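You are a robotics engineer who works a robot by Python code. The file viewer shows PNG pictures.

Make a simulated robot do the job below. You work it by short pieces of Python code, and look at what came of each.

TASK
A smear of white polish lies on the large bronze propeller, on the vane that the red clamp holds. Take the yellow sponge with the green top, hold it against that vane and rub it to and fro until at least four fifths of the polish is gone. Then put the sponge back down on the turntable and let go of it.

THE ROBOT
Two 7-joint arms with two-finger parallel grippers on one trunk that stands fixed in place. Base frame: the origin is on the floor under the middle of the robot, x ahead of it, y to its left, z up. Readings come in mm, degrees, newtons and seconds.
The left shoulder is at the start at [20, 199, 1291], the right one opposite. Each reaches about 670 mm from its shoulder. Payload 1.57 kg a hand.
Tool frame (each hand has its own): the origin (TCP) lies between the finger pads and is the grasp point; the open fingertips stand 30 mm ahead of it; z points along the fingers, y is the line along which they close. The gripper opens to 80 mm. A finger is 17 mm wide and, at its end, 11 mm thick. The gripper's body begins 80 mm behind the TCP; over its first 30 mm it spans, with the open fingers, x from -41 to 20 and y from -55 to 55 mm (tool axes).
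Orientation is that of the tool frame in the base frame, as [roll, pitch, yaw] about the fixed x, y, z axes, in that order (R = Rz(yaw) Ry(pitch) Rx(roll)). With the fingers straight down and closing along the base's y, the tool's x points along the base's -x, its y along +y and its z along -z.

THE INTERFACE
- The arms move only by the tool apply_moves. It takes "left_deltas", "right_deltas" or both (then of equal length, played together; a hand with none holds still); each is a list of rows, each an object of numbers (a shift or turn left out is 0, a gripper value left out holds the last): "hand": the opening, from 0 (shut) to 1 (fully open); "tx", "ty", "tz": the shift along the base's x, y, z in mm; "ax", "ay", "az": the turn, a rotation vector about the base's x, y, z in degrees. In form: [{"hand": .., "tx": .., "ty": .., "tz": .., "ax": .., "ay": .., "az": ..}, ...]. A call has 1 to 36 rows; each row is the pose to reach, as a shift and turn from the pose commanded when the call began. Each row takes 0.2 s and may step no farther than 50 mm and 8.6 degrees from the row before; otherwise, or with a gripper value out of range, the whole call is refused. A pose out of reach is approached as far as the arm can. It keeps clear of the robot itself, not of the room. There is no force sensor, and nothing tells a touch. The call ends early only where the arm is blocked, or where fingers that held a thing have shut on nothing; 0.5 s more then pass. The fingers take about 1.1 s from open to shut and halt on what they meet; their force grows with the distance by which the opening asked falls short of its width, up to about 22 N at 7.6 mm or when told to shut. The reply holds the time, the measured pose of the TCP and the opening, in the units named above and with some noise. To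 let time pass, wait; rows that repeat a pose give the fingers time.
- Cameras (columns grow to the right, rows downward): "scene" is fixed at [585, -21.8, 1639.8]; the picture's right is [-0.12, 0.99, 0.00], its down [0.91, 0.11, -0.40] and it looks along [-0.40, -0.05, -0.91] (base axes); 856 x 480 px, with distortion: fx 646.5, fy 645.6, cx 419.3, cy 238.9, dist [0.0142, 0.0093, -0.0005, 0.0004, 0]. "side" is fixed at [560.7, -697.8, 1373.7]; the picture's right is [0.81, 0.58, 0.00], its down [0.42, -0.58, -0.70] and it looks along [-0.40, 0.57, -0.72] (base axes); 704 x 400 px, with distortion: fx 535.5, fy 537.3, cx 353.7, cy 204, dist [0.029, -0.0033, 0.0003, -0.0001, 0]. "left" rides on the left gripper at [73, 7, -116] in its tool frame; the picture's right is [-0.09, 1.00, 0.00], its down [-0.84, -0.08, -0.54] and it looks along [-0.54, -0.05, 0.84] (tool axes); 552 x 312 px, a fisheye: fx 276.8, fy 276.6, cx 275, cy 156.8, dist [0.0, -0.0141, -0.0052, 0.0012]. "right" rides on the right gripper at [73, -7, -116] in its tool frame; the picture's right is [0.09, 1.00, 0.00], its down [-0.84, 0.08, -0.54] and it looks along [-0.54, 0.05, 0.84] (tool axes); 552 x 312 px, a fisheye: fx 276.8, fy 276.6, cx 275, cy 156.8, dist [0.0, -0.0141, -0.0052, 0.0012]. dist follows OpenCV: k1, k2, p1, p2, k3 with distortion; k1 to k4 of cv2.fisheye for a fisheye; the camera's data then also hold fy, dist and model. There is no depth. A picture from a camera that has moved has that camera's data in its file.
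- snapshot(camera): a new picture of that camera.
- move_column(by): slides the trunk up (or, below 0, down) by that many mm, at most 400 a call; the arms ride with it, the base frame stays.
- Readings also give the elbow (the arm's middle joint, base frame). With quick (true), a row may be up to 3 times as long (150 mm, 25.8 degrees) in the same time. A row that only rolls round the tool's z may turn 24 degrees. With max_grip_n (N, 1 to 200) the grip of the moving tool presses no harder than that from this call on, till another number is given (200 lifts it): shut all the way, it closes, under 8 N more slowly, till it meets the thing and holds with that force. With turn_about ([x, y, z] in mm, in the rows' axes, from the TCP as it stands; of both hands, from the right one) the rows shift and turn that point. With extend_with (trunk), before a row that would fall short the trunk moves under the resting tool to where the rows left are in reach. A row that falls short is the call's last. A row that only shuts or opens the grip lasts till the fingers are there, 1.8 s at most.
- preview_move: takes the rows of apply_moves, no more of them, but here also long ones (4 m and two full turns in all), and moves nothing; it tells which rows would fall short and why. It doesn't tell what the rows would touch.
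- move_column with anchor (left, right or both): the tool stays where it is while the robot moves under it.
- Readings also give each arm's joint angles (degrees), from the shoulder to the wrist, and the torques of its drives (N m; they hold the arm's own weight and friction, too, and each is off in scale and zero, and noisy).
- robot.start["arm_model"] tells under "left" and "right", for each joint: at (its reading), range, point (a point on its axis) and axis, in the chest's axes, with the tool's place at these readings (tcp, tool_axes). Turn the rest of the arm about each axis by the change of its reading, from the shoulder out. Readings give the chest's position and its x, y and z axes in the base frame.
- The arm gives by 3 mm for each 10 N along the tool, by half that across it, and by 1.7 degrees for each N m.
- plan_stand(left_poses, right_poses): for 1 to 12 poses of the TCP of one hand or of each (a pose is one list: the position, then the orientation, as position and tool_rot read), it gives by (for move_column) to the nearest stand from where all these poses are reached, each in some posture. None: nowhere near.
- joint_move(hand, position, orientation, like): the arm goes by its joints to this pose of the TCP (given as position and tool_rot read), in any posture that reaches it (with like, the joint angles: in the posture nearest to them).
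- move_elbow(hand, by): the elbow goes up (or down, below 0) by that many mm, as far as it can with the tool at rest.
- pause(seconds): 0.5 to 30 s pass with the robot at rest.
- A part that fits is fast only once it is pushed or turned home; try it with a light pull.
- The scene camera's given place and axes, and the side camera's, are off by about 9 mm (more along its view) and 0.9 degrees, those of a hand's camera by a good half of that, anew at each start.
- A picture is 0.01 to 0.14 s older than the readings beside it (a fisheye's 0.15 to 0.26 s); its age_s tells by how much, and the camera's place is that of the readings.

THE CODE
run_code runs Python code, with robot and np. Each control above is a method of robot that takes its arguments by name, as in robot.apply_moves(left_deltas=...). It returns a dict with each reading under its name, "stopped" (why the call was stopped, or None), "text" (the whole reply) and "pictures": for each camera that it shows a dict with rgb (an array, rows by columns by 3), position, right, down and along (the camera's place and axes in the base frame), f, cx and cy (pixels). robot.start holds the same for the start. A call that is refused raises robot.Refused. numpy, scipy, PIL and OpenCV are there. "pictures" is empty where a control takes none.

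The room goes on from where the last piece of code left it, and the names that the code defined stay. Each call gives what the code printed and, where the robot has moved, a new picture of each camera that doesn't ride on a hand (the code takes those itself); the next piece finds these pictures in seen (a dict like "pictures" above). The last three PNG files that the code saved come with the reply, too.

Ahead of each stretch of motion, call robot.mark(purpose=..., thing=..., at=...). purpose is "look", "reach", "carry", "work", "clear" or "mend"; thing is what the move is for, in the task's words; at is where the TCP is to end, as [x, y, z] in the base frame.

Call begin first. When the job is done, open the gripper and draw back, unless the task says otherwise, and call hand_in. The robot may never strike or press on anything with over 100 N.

Request:
begin()

```text
The code runs in /workdir/runs/start0.
time: 0.0
left_position: [397.1, 294.2, 1009.5]
left_tool_rot: [-180.0, -0.1, 180.0]
left_opening: 80.2
left_joint angles: [61.4, 47.1, -59.9, 75.6, 69.5, -93.0, 22.9]
left_joint torques: [7.63, 1.64, 2.95, 0.69, -0.07, -0.02, 0.0]
left_elbow: [184.3, 360.3, 1219.4]
right_position: [198.6, -286.7, 944.9]
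right_tool_rot: [-180.0, 0.1, -179.8]
right_opening: 80.1
right_joint angles: [-15.6, 62.7, -9.3, 130.4, 53.2, -88.8, 39.1]
right_joint torques: [2.63, 5.51, 2.31, 2.08, -0.06, -0.02, -0.1]
right_elbow: [13.5, -407.5, 1175.0]
trunk travel left (down, up): [-666.0, 574.0]
chest position: [0.1, -0.9, 1291.6]
chest axes: [[1.0, 0.0, 0.0], [0.0, 1.0, 0.0], [0.0, 0.0, 1.0]]
at 0 s; pictures: scene, side
```

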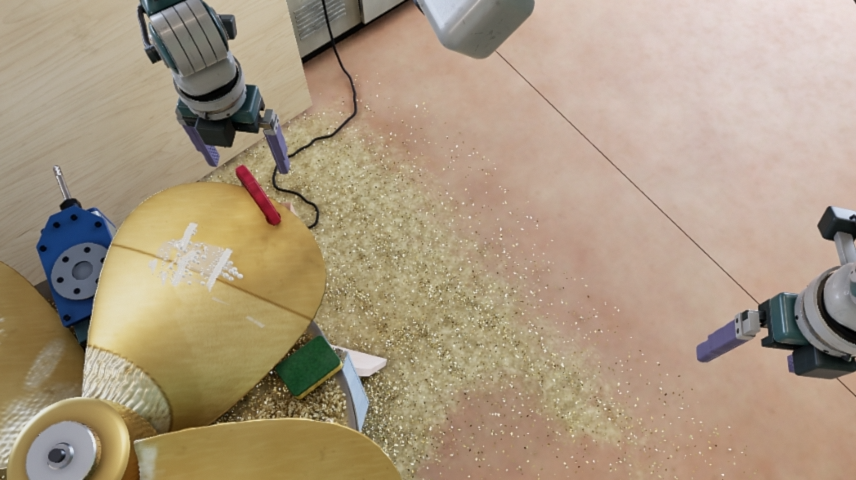

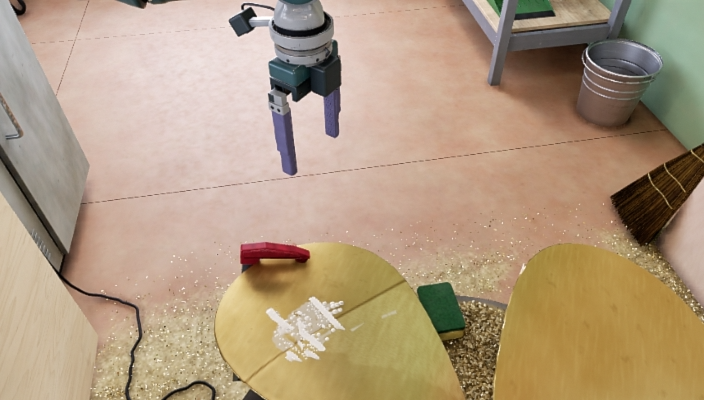

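```python
import cv2, json
from PIL import Image
print(robot.start.keys())
P={}
for c in ['scene','side','left','right']:
    r=robot.snapshot(camera=c)
    p=r['pictures'][c]; P[c]=p
    print(c,{k:(v if k!='rgb' else v.shape) for k,v in p.items()})
def save(img,name,s=1,box=None):
    if box is not None:
        img=img[box[1]:box[3],box[0]:box[2]]
    if s!=1: img=cv2.resize(img,None,fx=s,fy=s,interpolation=cv2.INTER_CUBIC)
    Image.fromarray(img).save(name)
save(P['scene']['rgb'],'a.png',3,(0,130,440,480))
save(P['side']['rgb'],'b.png',4,(200,210,540,400))
save(P['right']['rgb'],'c.png',2)
print(robot.start['arm_model'])
```

```text
dict_keys(['stopped', 'text', 'time', 'left_position', 'left_tool_rot', 'left_opening', 'left_joint angles', 'left_joint torques', 'left_elbow', 'right_position', 'right_tool_rot', 'right_opening', 'right_joint angles', 'right_joint torques', 'right_elbow', 'trunk travel left (down, up)', 'chest position', 'chest axes', 'pictures', 'arm_model'])
scene {'position': array([ 585. ,  -21.8, 1639.8]), 'right': array([-0.1176,  0.9931,  0.    ]), 'down': array([ 0.9083,  0.1075, -0.4043]), 'along': array([-0.4015, -0.0475, -0.9146]), 'f': 646.5, 'cx': 419.3, 'cy': 238.9, 'fy': 645.6, 'dist': array([ 0.0142,  0.0093, -0.0005,  0.0004,  0.    ]), 'model': 'radial', 'age_s': 0.094, 'rgb': (480, 856, 3)}
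side {'position': array([ 560.7, -697.8, 1373.7]), 'right': array([0.8145, 0.5801, 0.    ]), 'down': array([ 0.4166, -0.5849, -0.696 ]), 'along': array([-0.4038,  0.5669, -0.7181]), 'f': 535.5, 'cx': 353.7, 'cy': 204.0, 'fy': 537.3, 'dist': array([ 0.029 , -0.0033,  0.0003, -0.0001,  0.    ]), 'model': 'radial', 'age_s': 0.116, 'rgb': (400, 704, 3)}
left {'position': array([ 323.2,  302.6, 1125.9]), 'right': array([0.0927, 0.9957, 0.0016]), 'down': array([ 0.8367, -0.0787,  0.5421]), 'along': array([ 0.5398, -0.0489, -0.8403]), 'f': 276.8, 'cx': 275.0, 'cy': 156.8, 'fy': 276.6, 'dist': array([ 0.    , -0.0141, -0.0052,  0.0012]), 'model': 'fisheye', 'age_s': 0.248, 'rgb': (312, 552, 3)}
right {'position': array([ 125. , -292.4, 1060.8]), 'right': array([-9.390e-02,  9.956e-01,  1.000e-04]), 'down': array([0.8371, 0.079 , 0.5414]), 'along': array([ 0.5389,  0.0509, -0.8408]), 'f': 276.8, 'cx': 275.0, 'cy': 156.8, 'fy': 276.6, 'dist': array([ 0.    , -0.0141, -0.0052,  0.0012]), 'model': 'fisheye', 'age_s': 0.242, 'rgb': (312, 552, 3)}
{'left': {'at': [61.42, 47.06, -59.86, 75.6, 69.49, -93.02, 22.9], 'range': [[-66.0, 170.0], [-23.0, 147.0], [-147.0, 147.0], [2.0, 144.0], [-164.0, 164.0], [-115.0, 115.0], [-172.0, 172.0]], 'point': [[20.0, 137.8, 0.0], [20.0, 198.9, 0.0], [62.9, 251.5, -23.4], [184.0, 358.6, -74.3], [259.0, 353.6, -79.8], [397.1, 295.2, -71.9], [397.1, 295.2, -126.9]], 'axis': [[0.0, -1.0, 0.0], [0.4784, 0.0, 0.8782], [-0.5982, -0.7321, 0.3259], [-0.0909, -0.3421, -0.9353], [-0.9199, 0.3886, -0.0528], [-0.3891, -0.9212, 0.0], [-0.0001, 0.0001, 1.0]], 'slides': [False, False, False, False, False, False, False], 'tcp': [397.1, 295.2, -281.9], 'tool_axes': [[-1.0, 0.0, -0.0001], [0.0, 1.0, -0.0001], [0.0001, -0.0001, -1.0]]}, 'right': {'at': [-15.63, 62.65,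 -9.28, 130.36, 53.19, -88.82, 39.08], 'range': [[-66.0, 170.0], [-23.0, 147.0], [-147.0, 147.0], [2.0, 144.0], [-164.0, 164.0], [-115.0, 115.0], [-172.0, 172.0]], 'point': [[20.0, -137.8, 0.0], [20.0, -198.9, 0.0], [11.1, -262.7, -31.7], [14.3, -409.5, -116.4], [82.1, -381.3, -133.6], [198.4, -286.5, -136.8], [198.4, -286.5, -191.8]], 'axis': [[0.0, -1.0, 0.0], [-0.963, 0.0, 0.2694], [-0.1237, -0.8882, -0.4424], [0.3914, -0.4534, 0.8008], [0.775, 0.6316, -0.0212], [0.6318, -0.7752, 0.0006], [-0.0001, -0.0008, -1.0]], 'slides': [False, False, False, False, False, False, False], 'tcp': [198.4, -286.7, -346.8], 'tool_axes': [[-1.0, -0.0018, 0.0001], [-0.0018, 1.0, -0.0008], [-0.0001, -0.0008, -1.0]]}}
at 0 s; pictures: a.png, b.png, c.png
```

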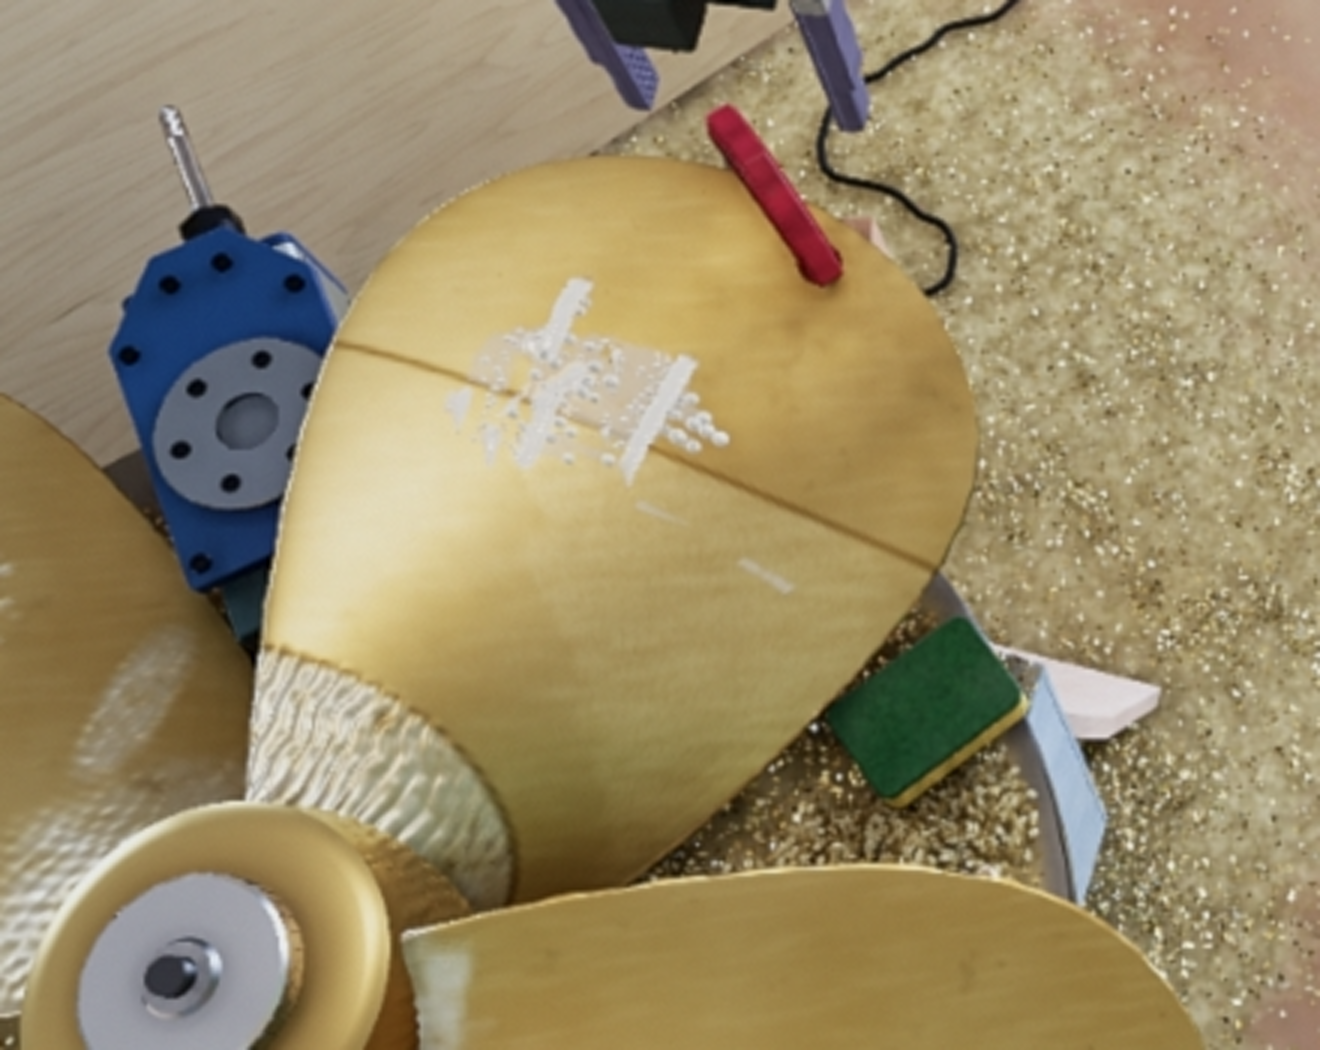

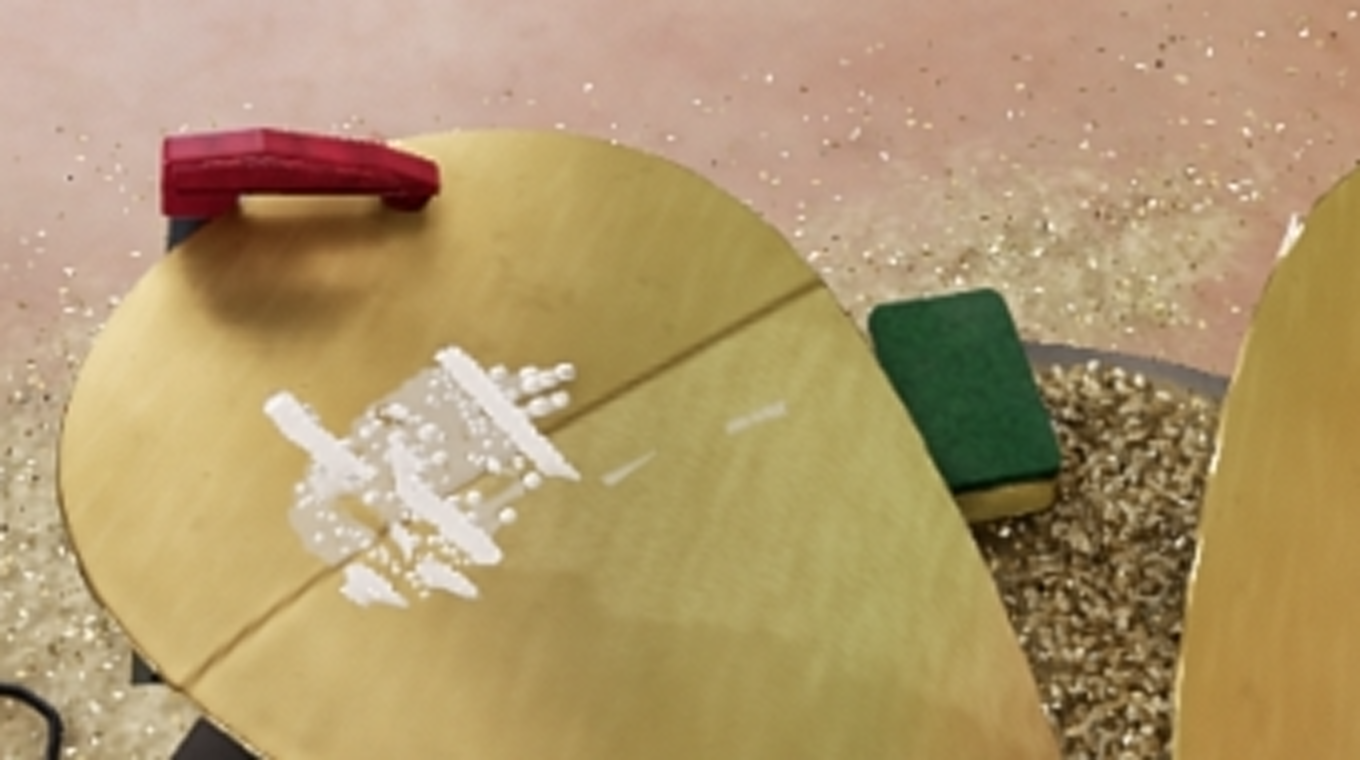

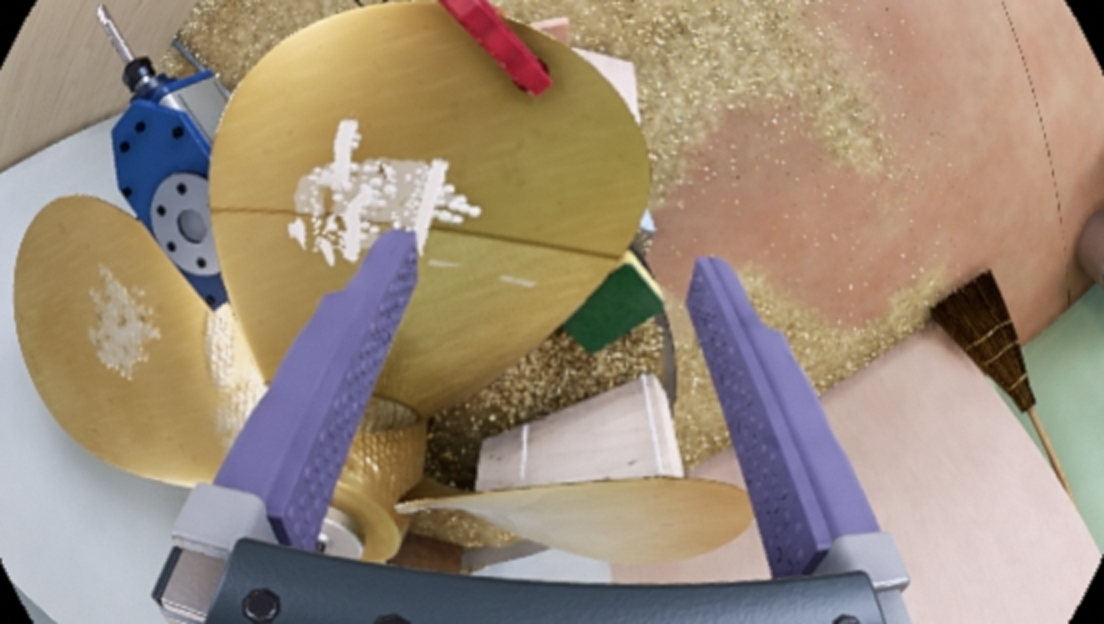

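```python
def ray(p,uv):
    K=np.array([[p['f'],0,p['cx']],[0,p['fy'],p['cy']],[0,0,1]])
    pt=np.array(uv,float).reshape(-1,1,2)
    if p['model']=='fisheye':
        n=cv2.fisheye.undistortPoints(pt,K,np.array(p['dist'],float)[:4])
    else:
        n=cv2.undistortPoints(pt,K,np.array(p['dist'],float))
    n=n.reshape(-1,2)
    d=n[:,:1]*p['right']+n[:,1:]*p['down']+p['along']
    d/=np.linalg.norm(d,axis=1,keepdims=True)
    return d[0] if np.ndim(uv)==1 else d
def proj(p,X):
    X=np.array(X,float); one=X.ndim==1
    X=X.reshape(-1,3)-p['position']
    c=np.stack([X@p['right'],X@p['down'],X@p['along']],1)
    K=np.array([[p['f'],0,p['cx']],[0,p['fy'],p['cy']],[0,0,1]])
    if p['model']=='fisheye':
        uv,_=cv2.fisheye.projectPoints(c.reshape(-1,1,3),np.zeros(3),np.zeros(3),K,np.array(p['dist'],float)[:4])
    else:
        uv,_=cv2.projectPoints(c.reshape(-1,1,3),np.zeros(3),np.zeros(3),K,np.array(p['dist'],float))
    uv=uv.reshape(-1,2)
    return uv[0] if one else uv
def tri(obs):
    A=np.zeros((3,3));b=np.zeros(3)
    for p,uv in obs:
        d=ray(p,uv);M=np.eye(3)-np.outer(d,d);A+=M;b+=M@p['position']
    X=np.linalg.solve(A,b)
    err=[np.linalg.norm(np.cross(X-p['position'],ray(p,uv))) for p,uv in obs]
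    return X,np.round(err,1)
np.set_printoptions(precision=1,suppress=True)
def grid(img,name,box,s,step=10):
    x0,y0,x1,y1=box
    im=cv2.resize(img[y0:y1,x0:x1],None,fx=s,fy=s,interpolation=cv2.INTER_CUBIC).copy()
    for x in range((x0//step+1)*step,x1,step):
        X=int((x-x0+.5)*s); cv2.line(im,(X,0),(X,8),(0,0,255),1); cv2.putText(im,str(x),(X-12,20),0,0.4,(0,0,255),1)
        for y in range((y0//step+1)*step,y1,step):
            cv2.circle(im,(X,int((y-y0+.5)*s)),1,(0,0,255),-1)
    for y in range((y0//step+1)*step,y1,step):
        Y=int((y-y0+.5)*s); cv2.line(im,(0,Y),(8,Y),(0,0,255),1); cv2.putText(im,str(y),(10,Y+4),0,0.4,(0,0,255),1)
    Image.fromarray(im).save(name)
grid(P['scene']['rgb'],'a.png',(135,210,275,335),8)
grid(P['side']['rgb'],'b.png',(255,280,405,375),8)
grid(P['right']['rgb'],'c.png',(135,50,275,150),8)
save(P['left']['rgb'],'l.png',2)
```

```text
at 0 s; pictures: b.png, c.png, l.png
```

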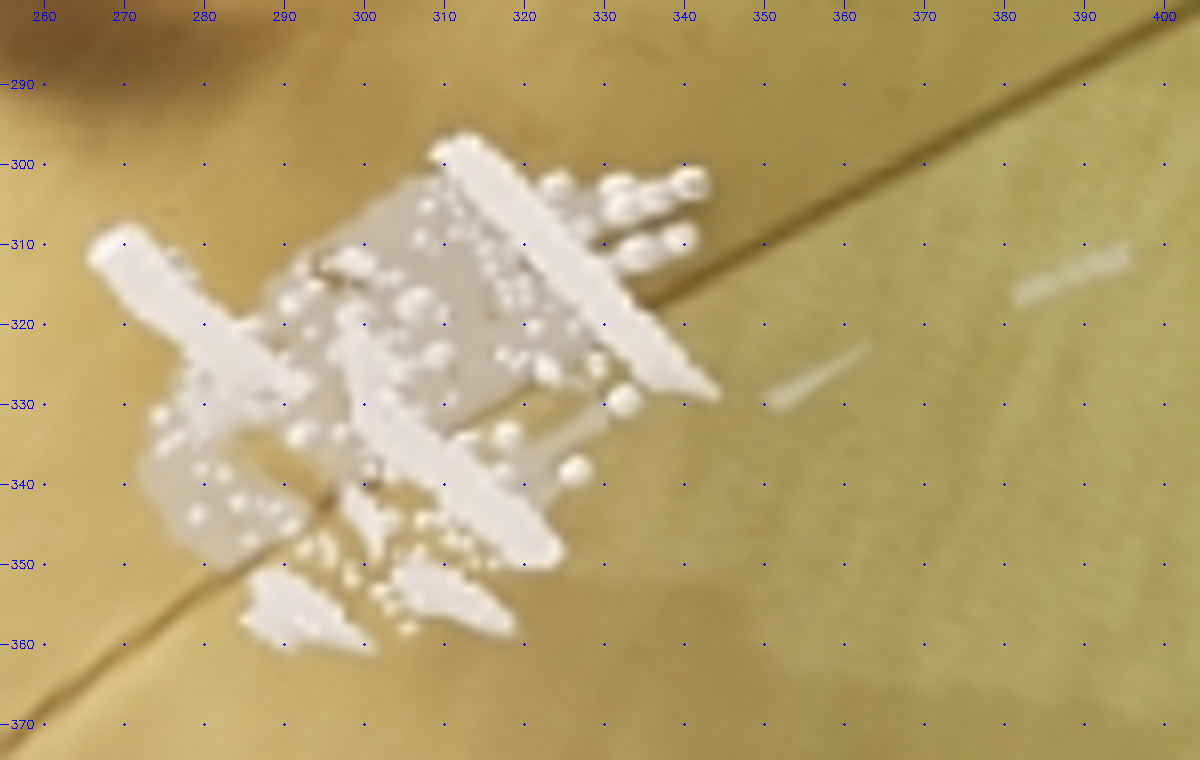

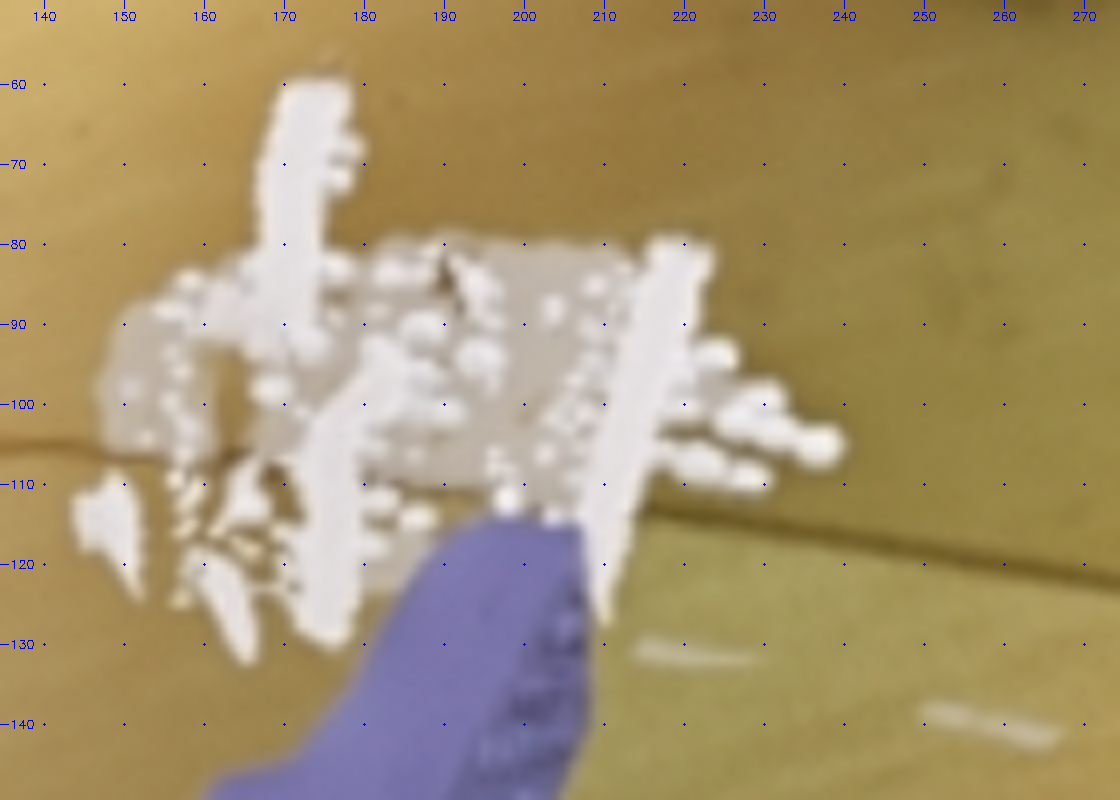

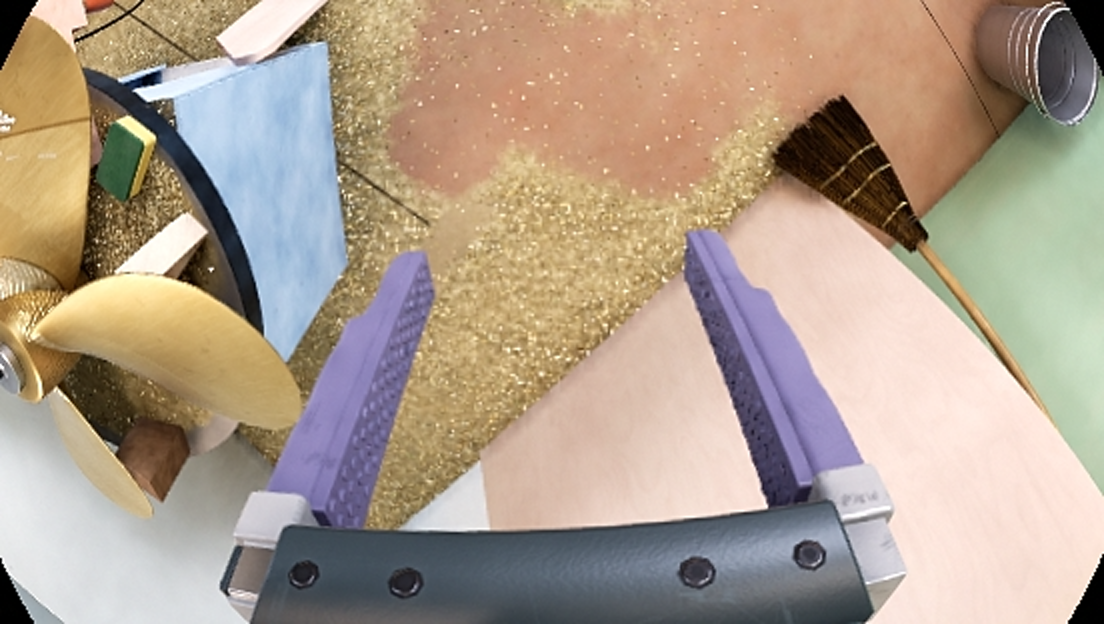

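View /workdir/runs/start0/a.png

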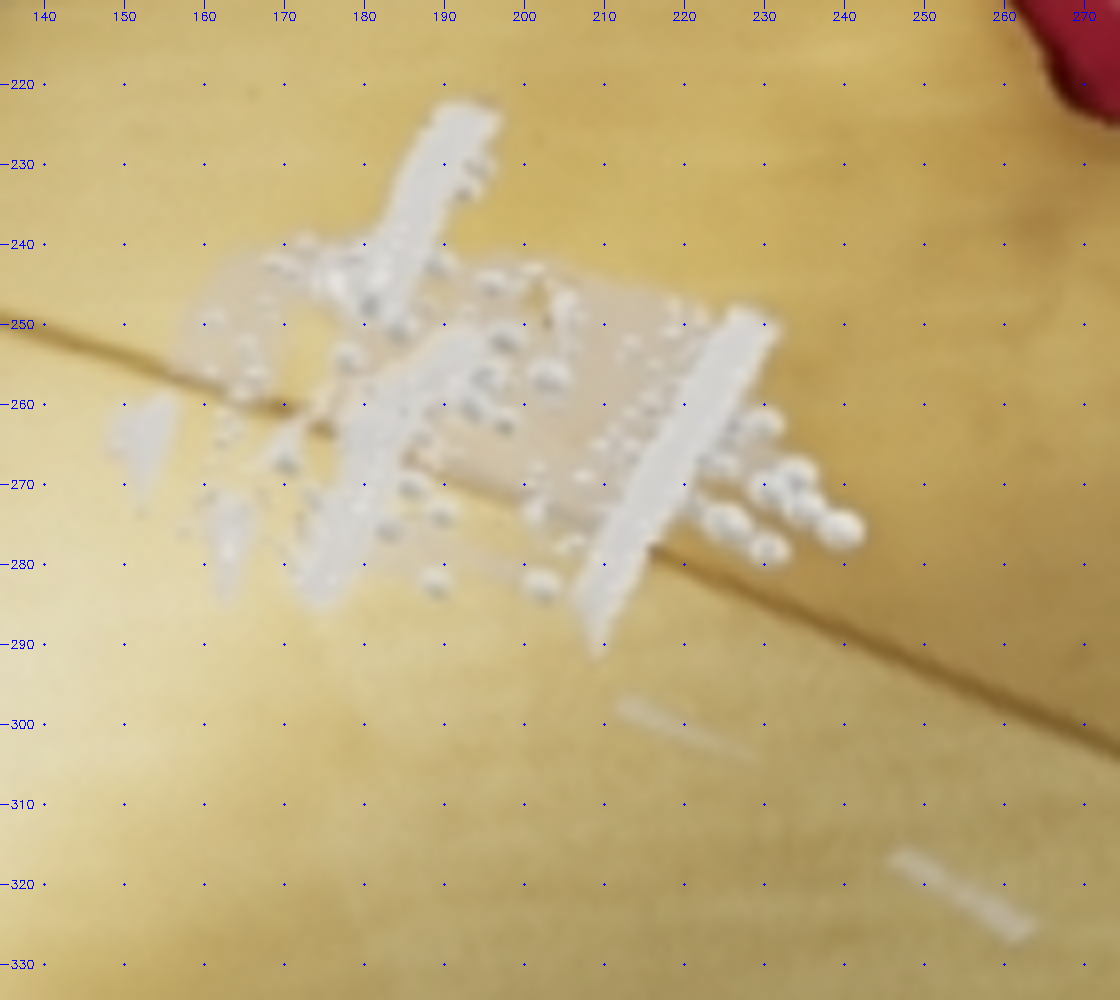

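```python
grid(P['scene']['rgb'],'a.png',(260,305,400,430),8)
grid(P['side']['rgb'],'b.png',(390,265,520,360),8)
grid(P['right']['rgb'],'c.png',(260,105,360,205),7)
grid(P['left']['rgb'],'d.png',(20,25,120,125),7)
Image.fromarray(np.hstack([np.array(Image.open('c.png')),np.array(Image.open('d.png'))])).save('e.png')
import os; os.remove('c.png'); os.remove('d.png')
```

```text
at 0 s; pictures: a.png, b.png, e.png
```

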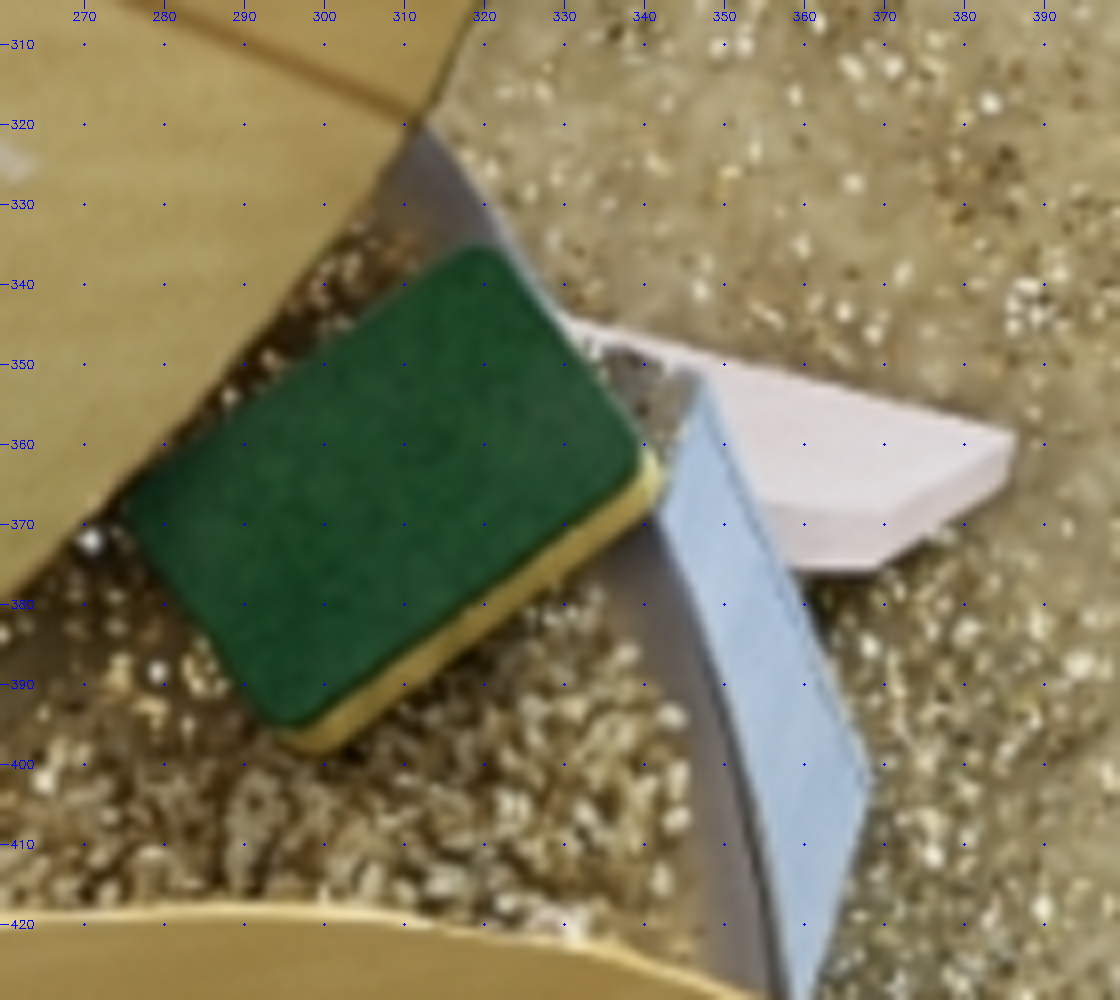

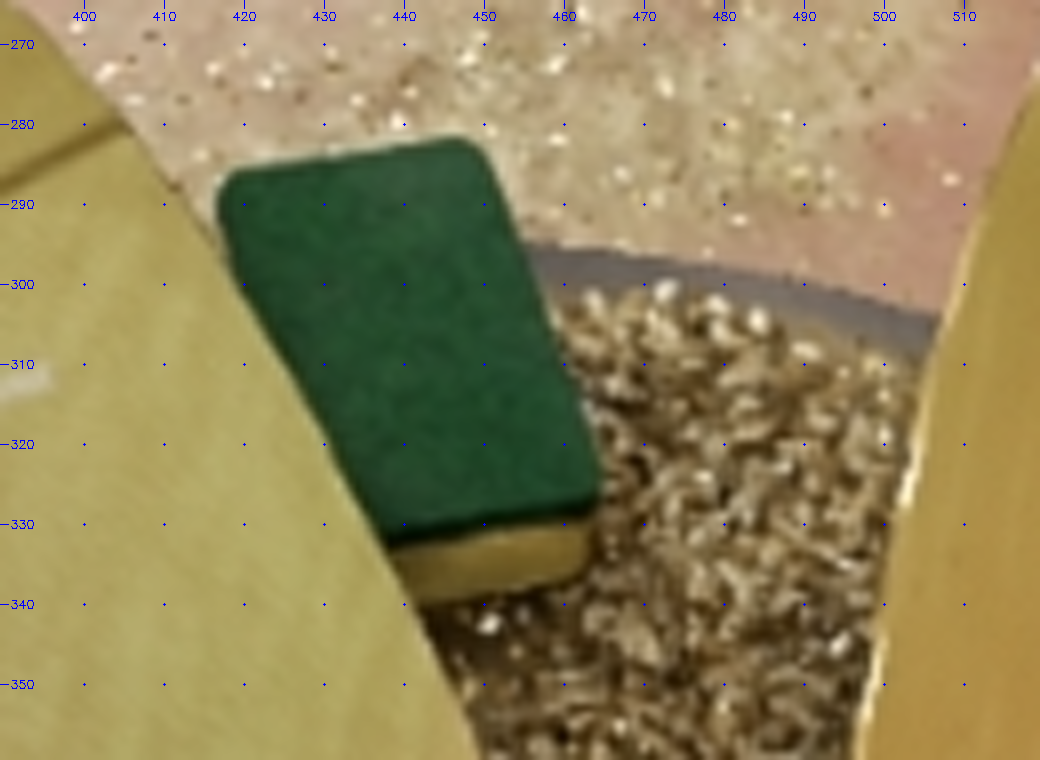

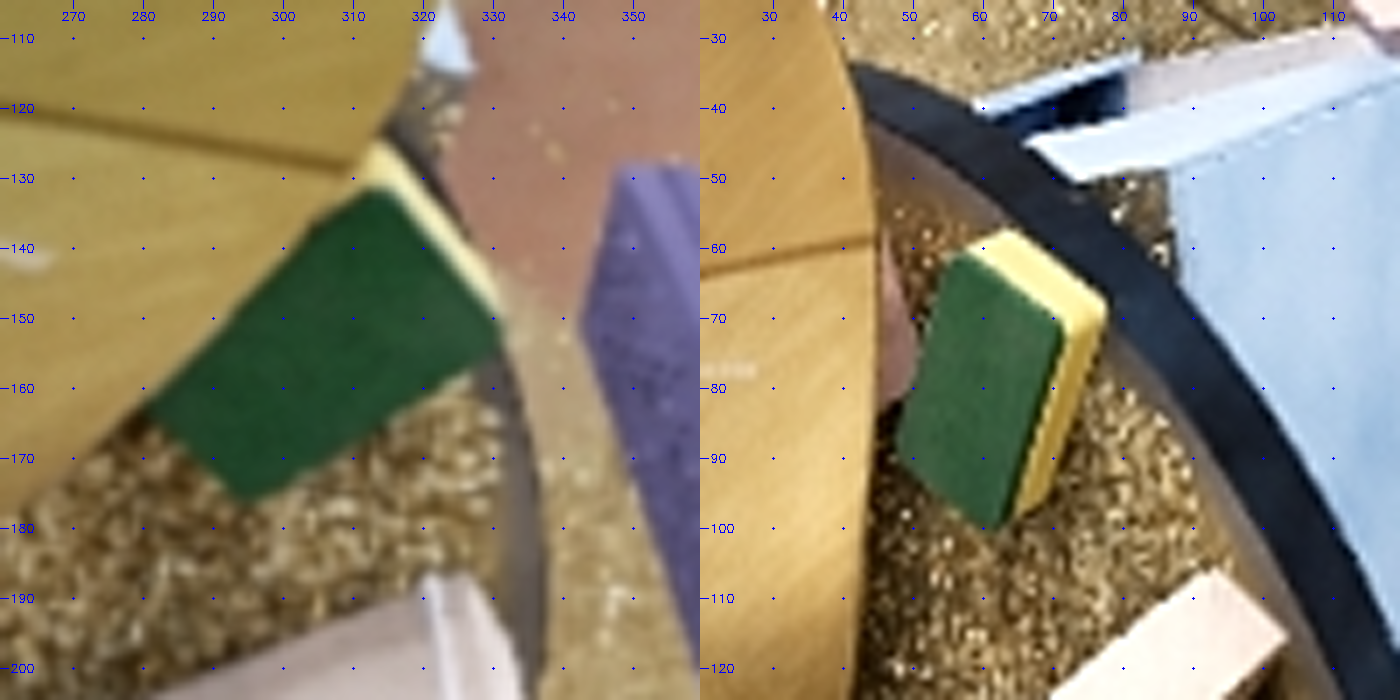

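```python
from scipy.spatial.transform import Rotation as Rot
def Rm(rpy): return Rot.from_euler('xyz',rpy,degrees=True).as_matrix()
st=robot.start
def tips(pos,rpy,op):
    R=Rm(rpy); out=[]
    for sy in (-1,1):
        for y in (op/2,op/2+11):
            for x in (-8.5,8.5):
                out.append(np.array(pos)+R@np.array([x,sy*y,30]))
    return np.array(out)
def over(p,pts,box,s,name,col=(255,0,0)):
    grid(p['rgb'],name,box,s)
    im=np.array(Image.open(name))
    for uv in proj(p,pts):
        cv2.circle(im,(int((uv[0]-box[0]+.5)*s),int((uv[1]-box[1]+.5)*s)),3,col,-1)
    Image.fromarray(im).save(name)
TR=tips(st['right_position'],st['right_tool_rot'],80.1);TL=tips(st['left_position'],st['left_tool_rot'],80.2)
over(P['scene'],TR,(170,95,310,190),8,'a.png')
over(P['side'],TR,(255,85,365,190),8,'b.png')
over(P['scene'],TL,(680,295,820,390),8,'c.png')
```

```text
at 0 s; pictures: a.png, b.png, c.png
```

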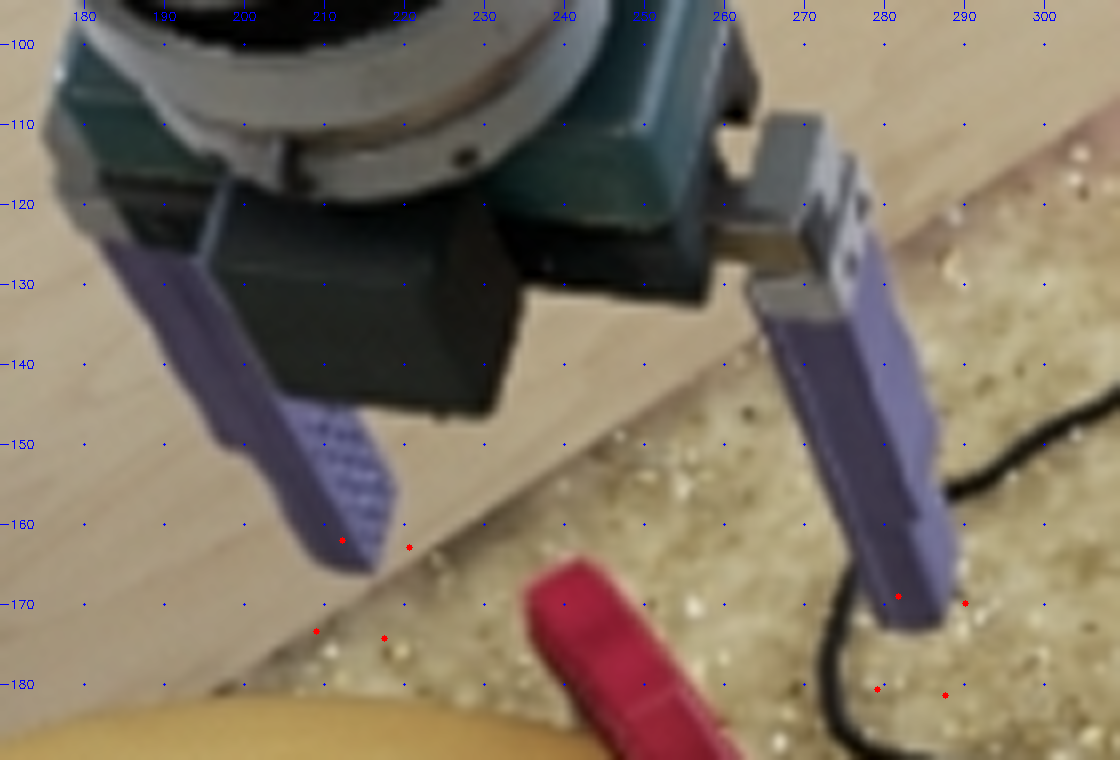

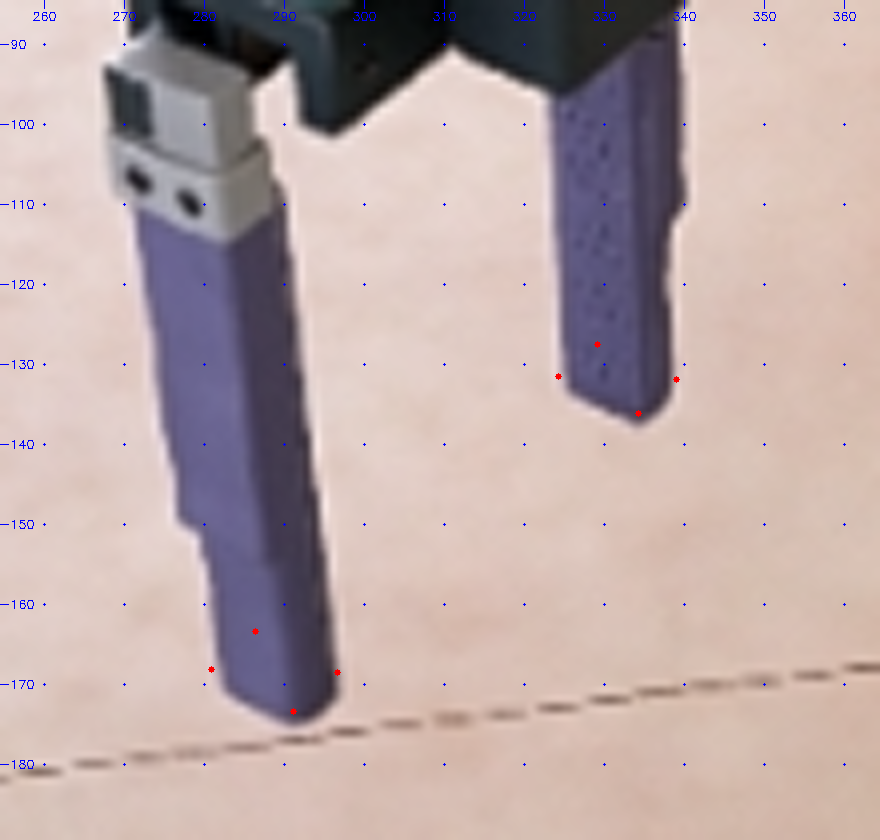

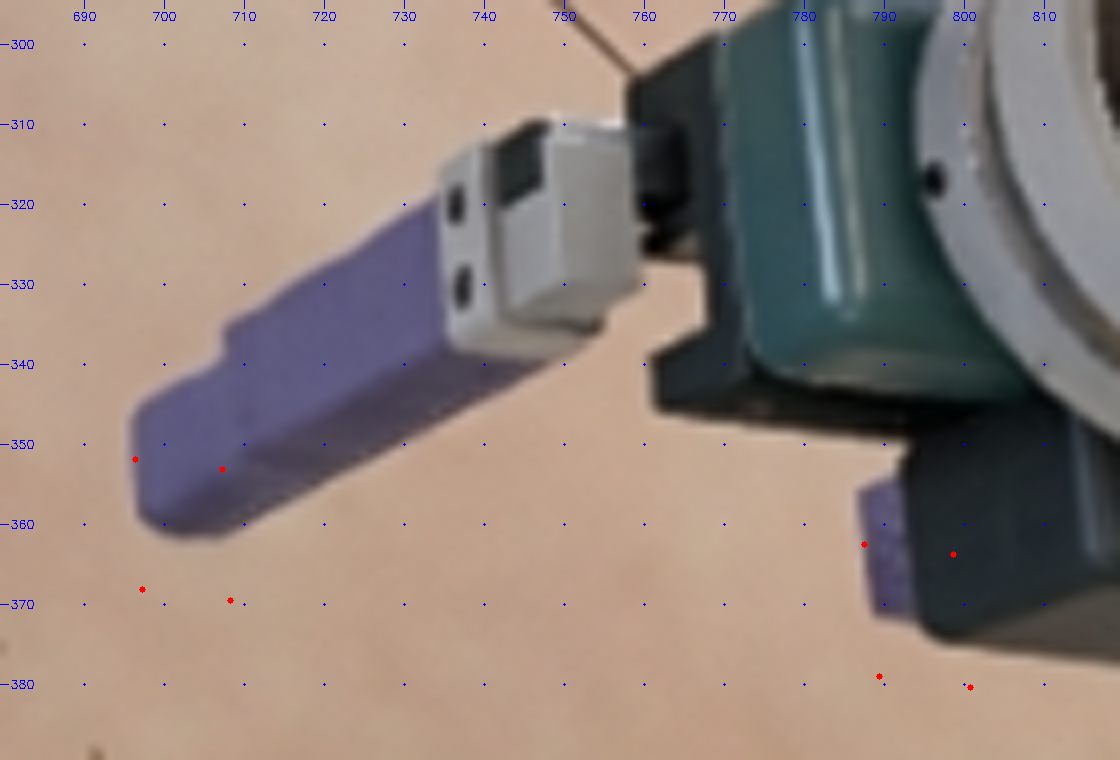

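```python
over(P['right'],TR,(165,95,395,185),6,'a.png')
over(P['left'],TL,(165,95,395,185),6,'b.png')
print(proj(P['right'],TR),proj(P['left'],TL))
grid(P['scene']['rgb'],'c1.png',(220,150,310,240),5)
grid(P['side']['rgb'],'c2.png',(230,210,320,300),5)
grid(P['right']['rgb'],'c3.png',(205,0,295,90),5)
grid(P['scene']['rgb'],'c4.png',(70,200,160,290),5)
grid(P['side']['rgb'],'c5.png',(205,310,295,400),5)
grid(P['right']['rgb'],'c6.png',(60,60,150,150),5)
L=[np.array(Image.open(f'c{i}.png')) for i in range(1,7)]
for i in range(1,7): os.remove(f'c{i}.png')
Image.fromarray(np.vstack([np.hstack(L[:3]),np.hstack(L[3:])])).save('c.png')
```

```text
[[206.4 135.8]
 [205.6 110.3]
 [189.2 134.7]
 [187.7 109.4]
 [335.9 146. ]
 [341.4 121.5]
 [352.5 147.5]
 [358.7 123.4]] [[209.6 146.2]
 [203.8 121.9]
 [193.3 147.7]
 [186.8 123.8]
 [338.7 135.6]
 [339.2 110.2]
 [355.9 134.4]
 [357.3 109.1]]
at 0 s; pictures: a.png, b.png, c.png
```

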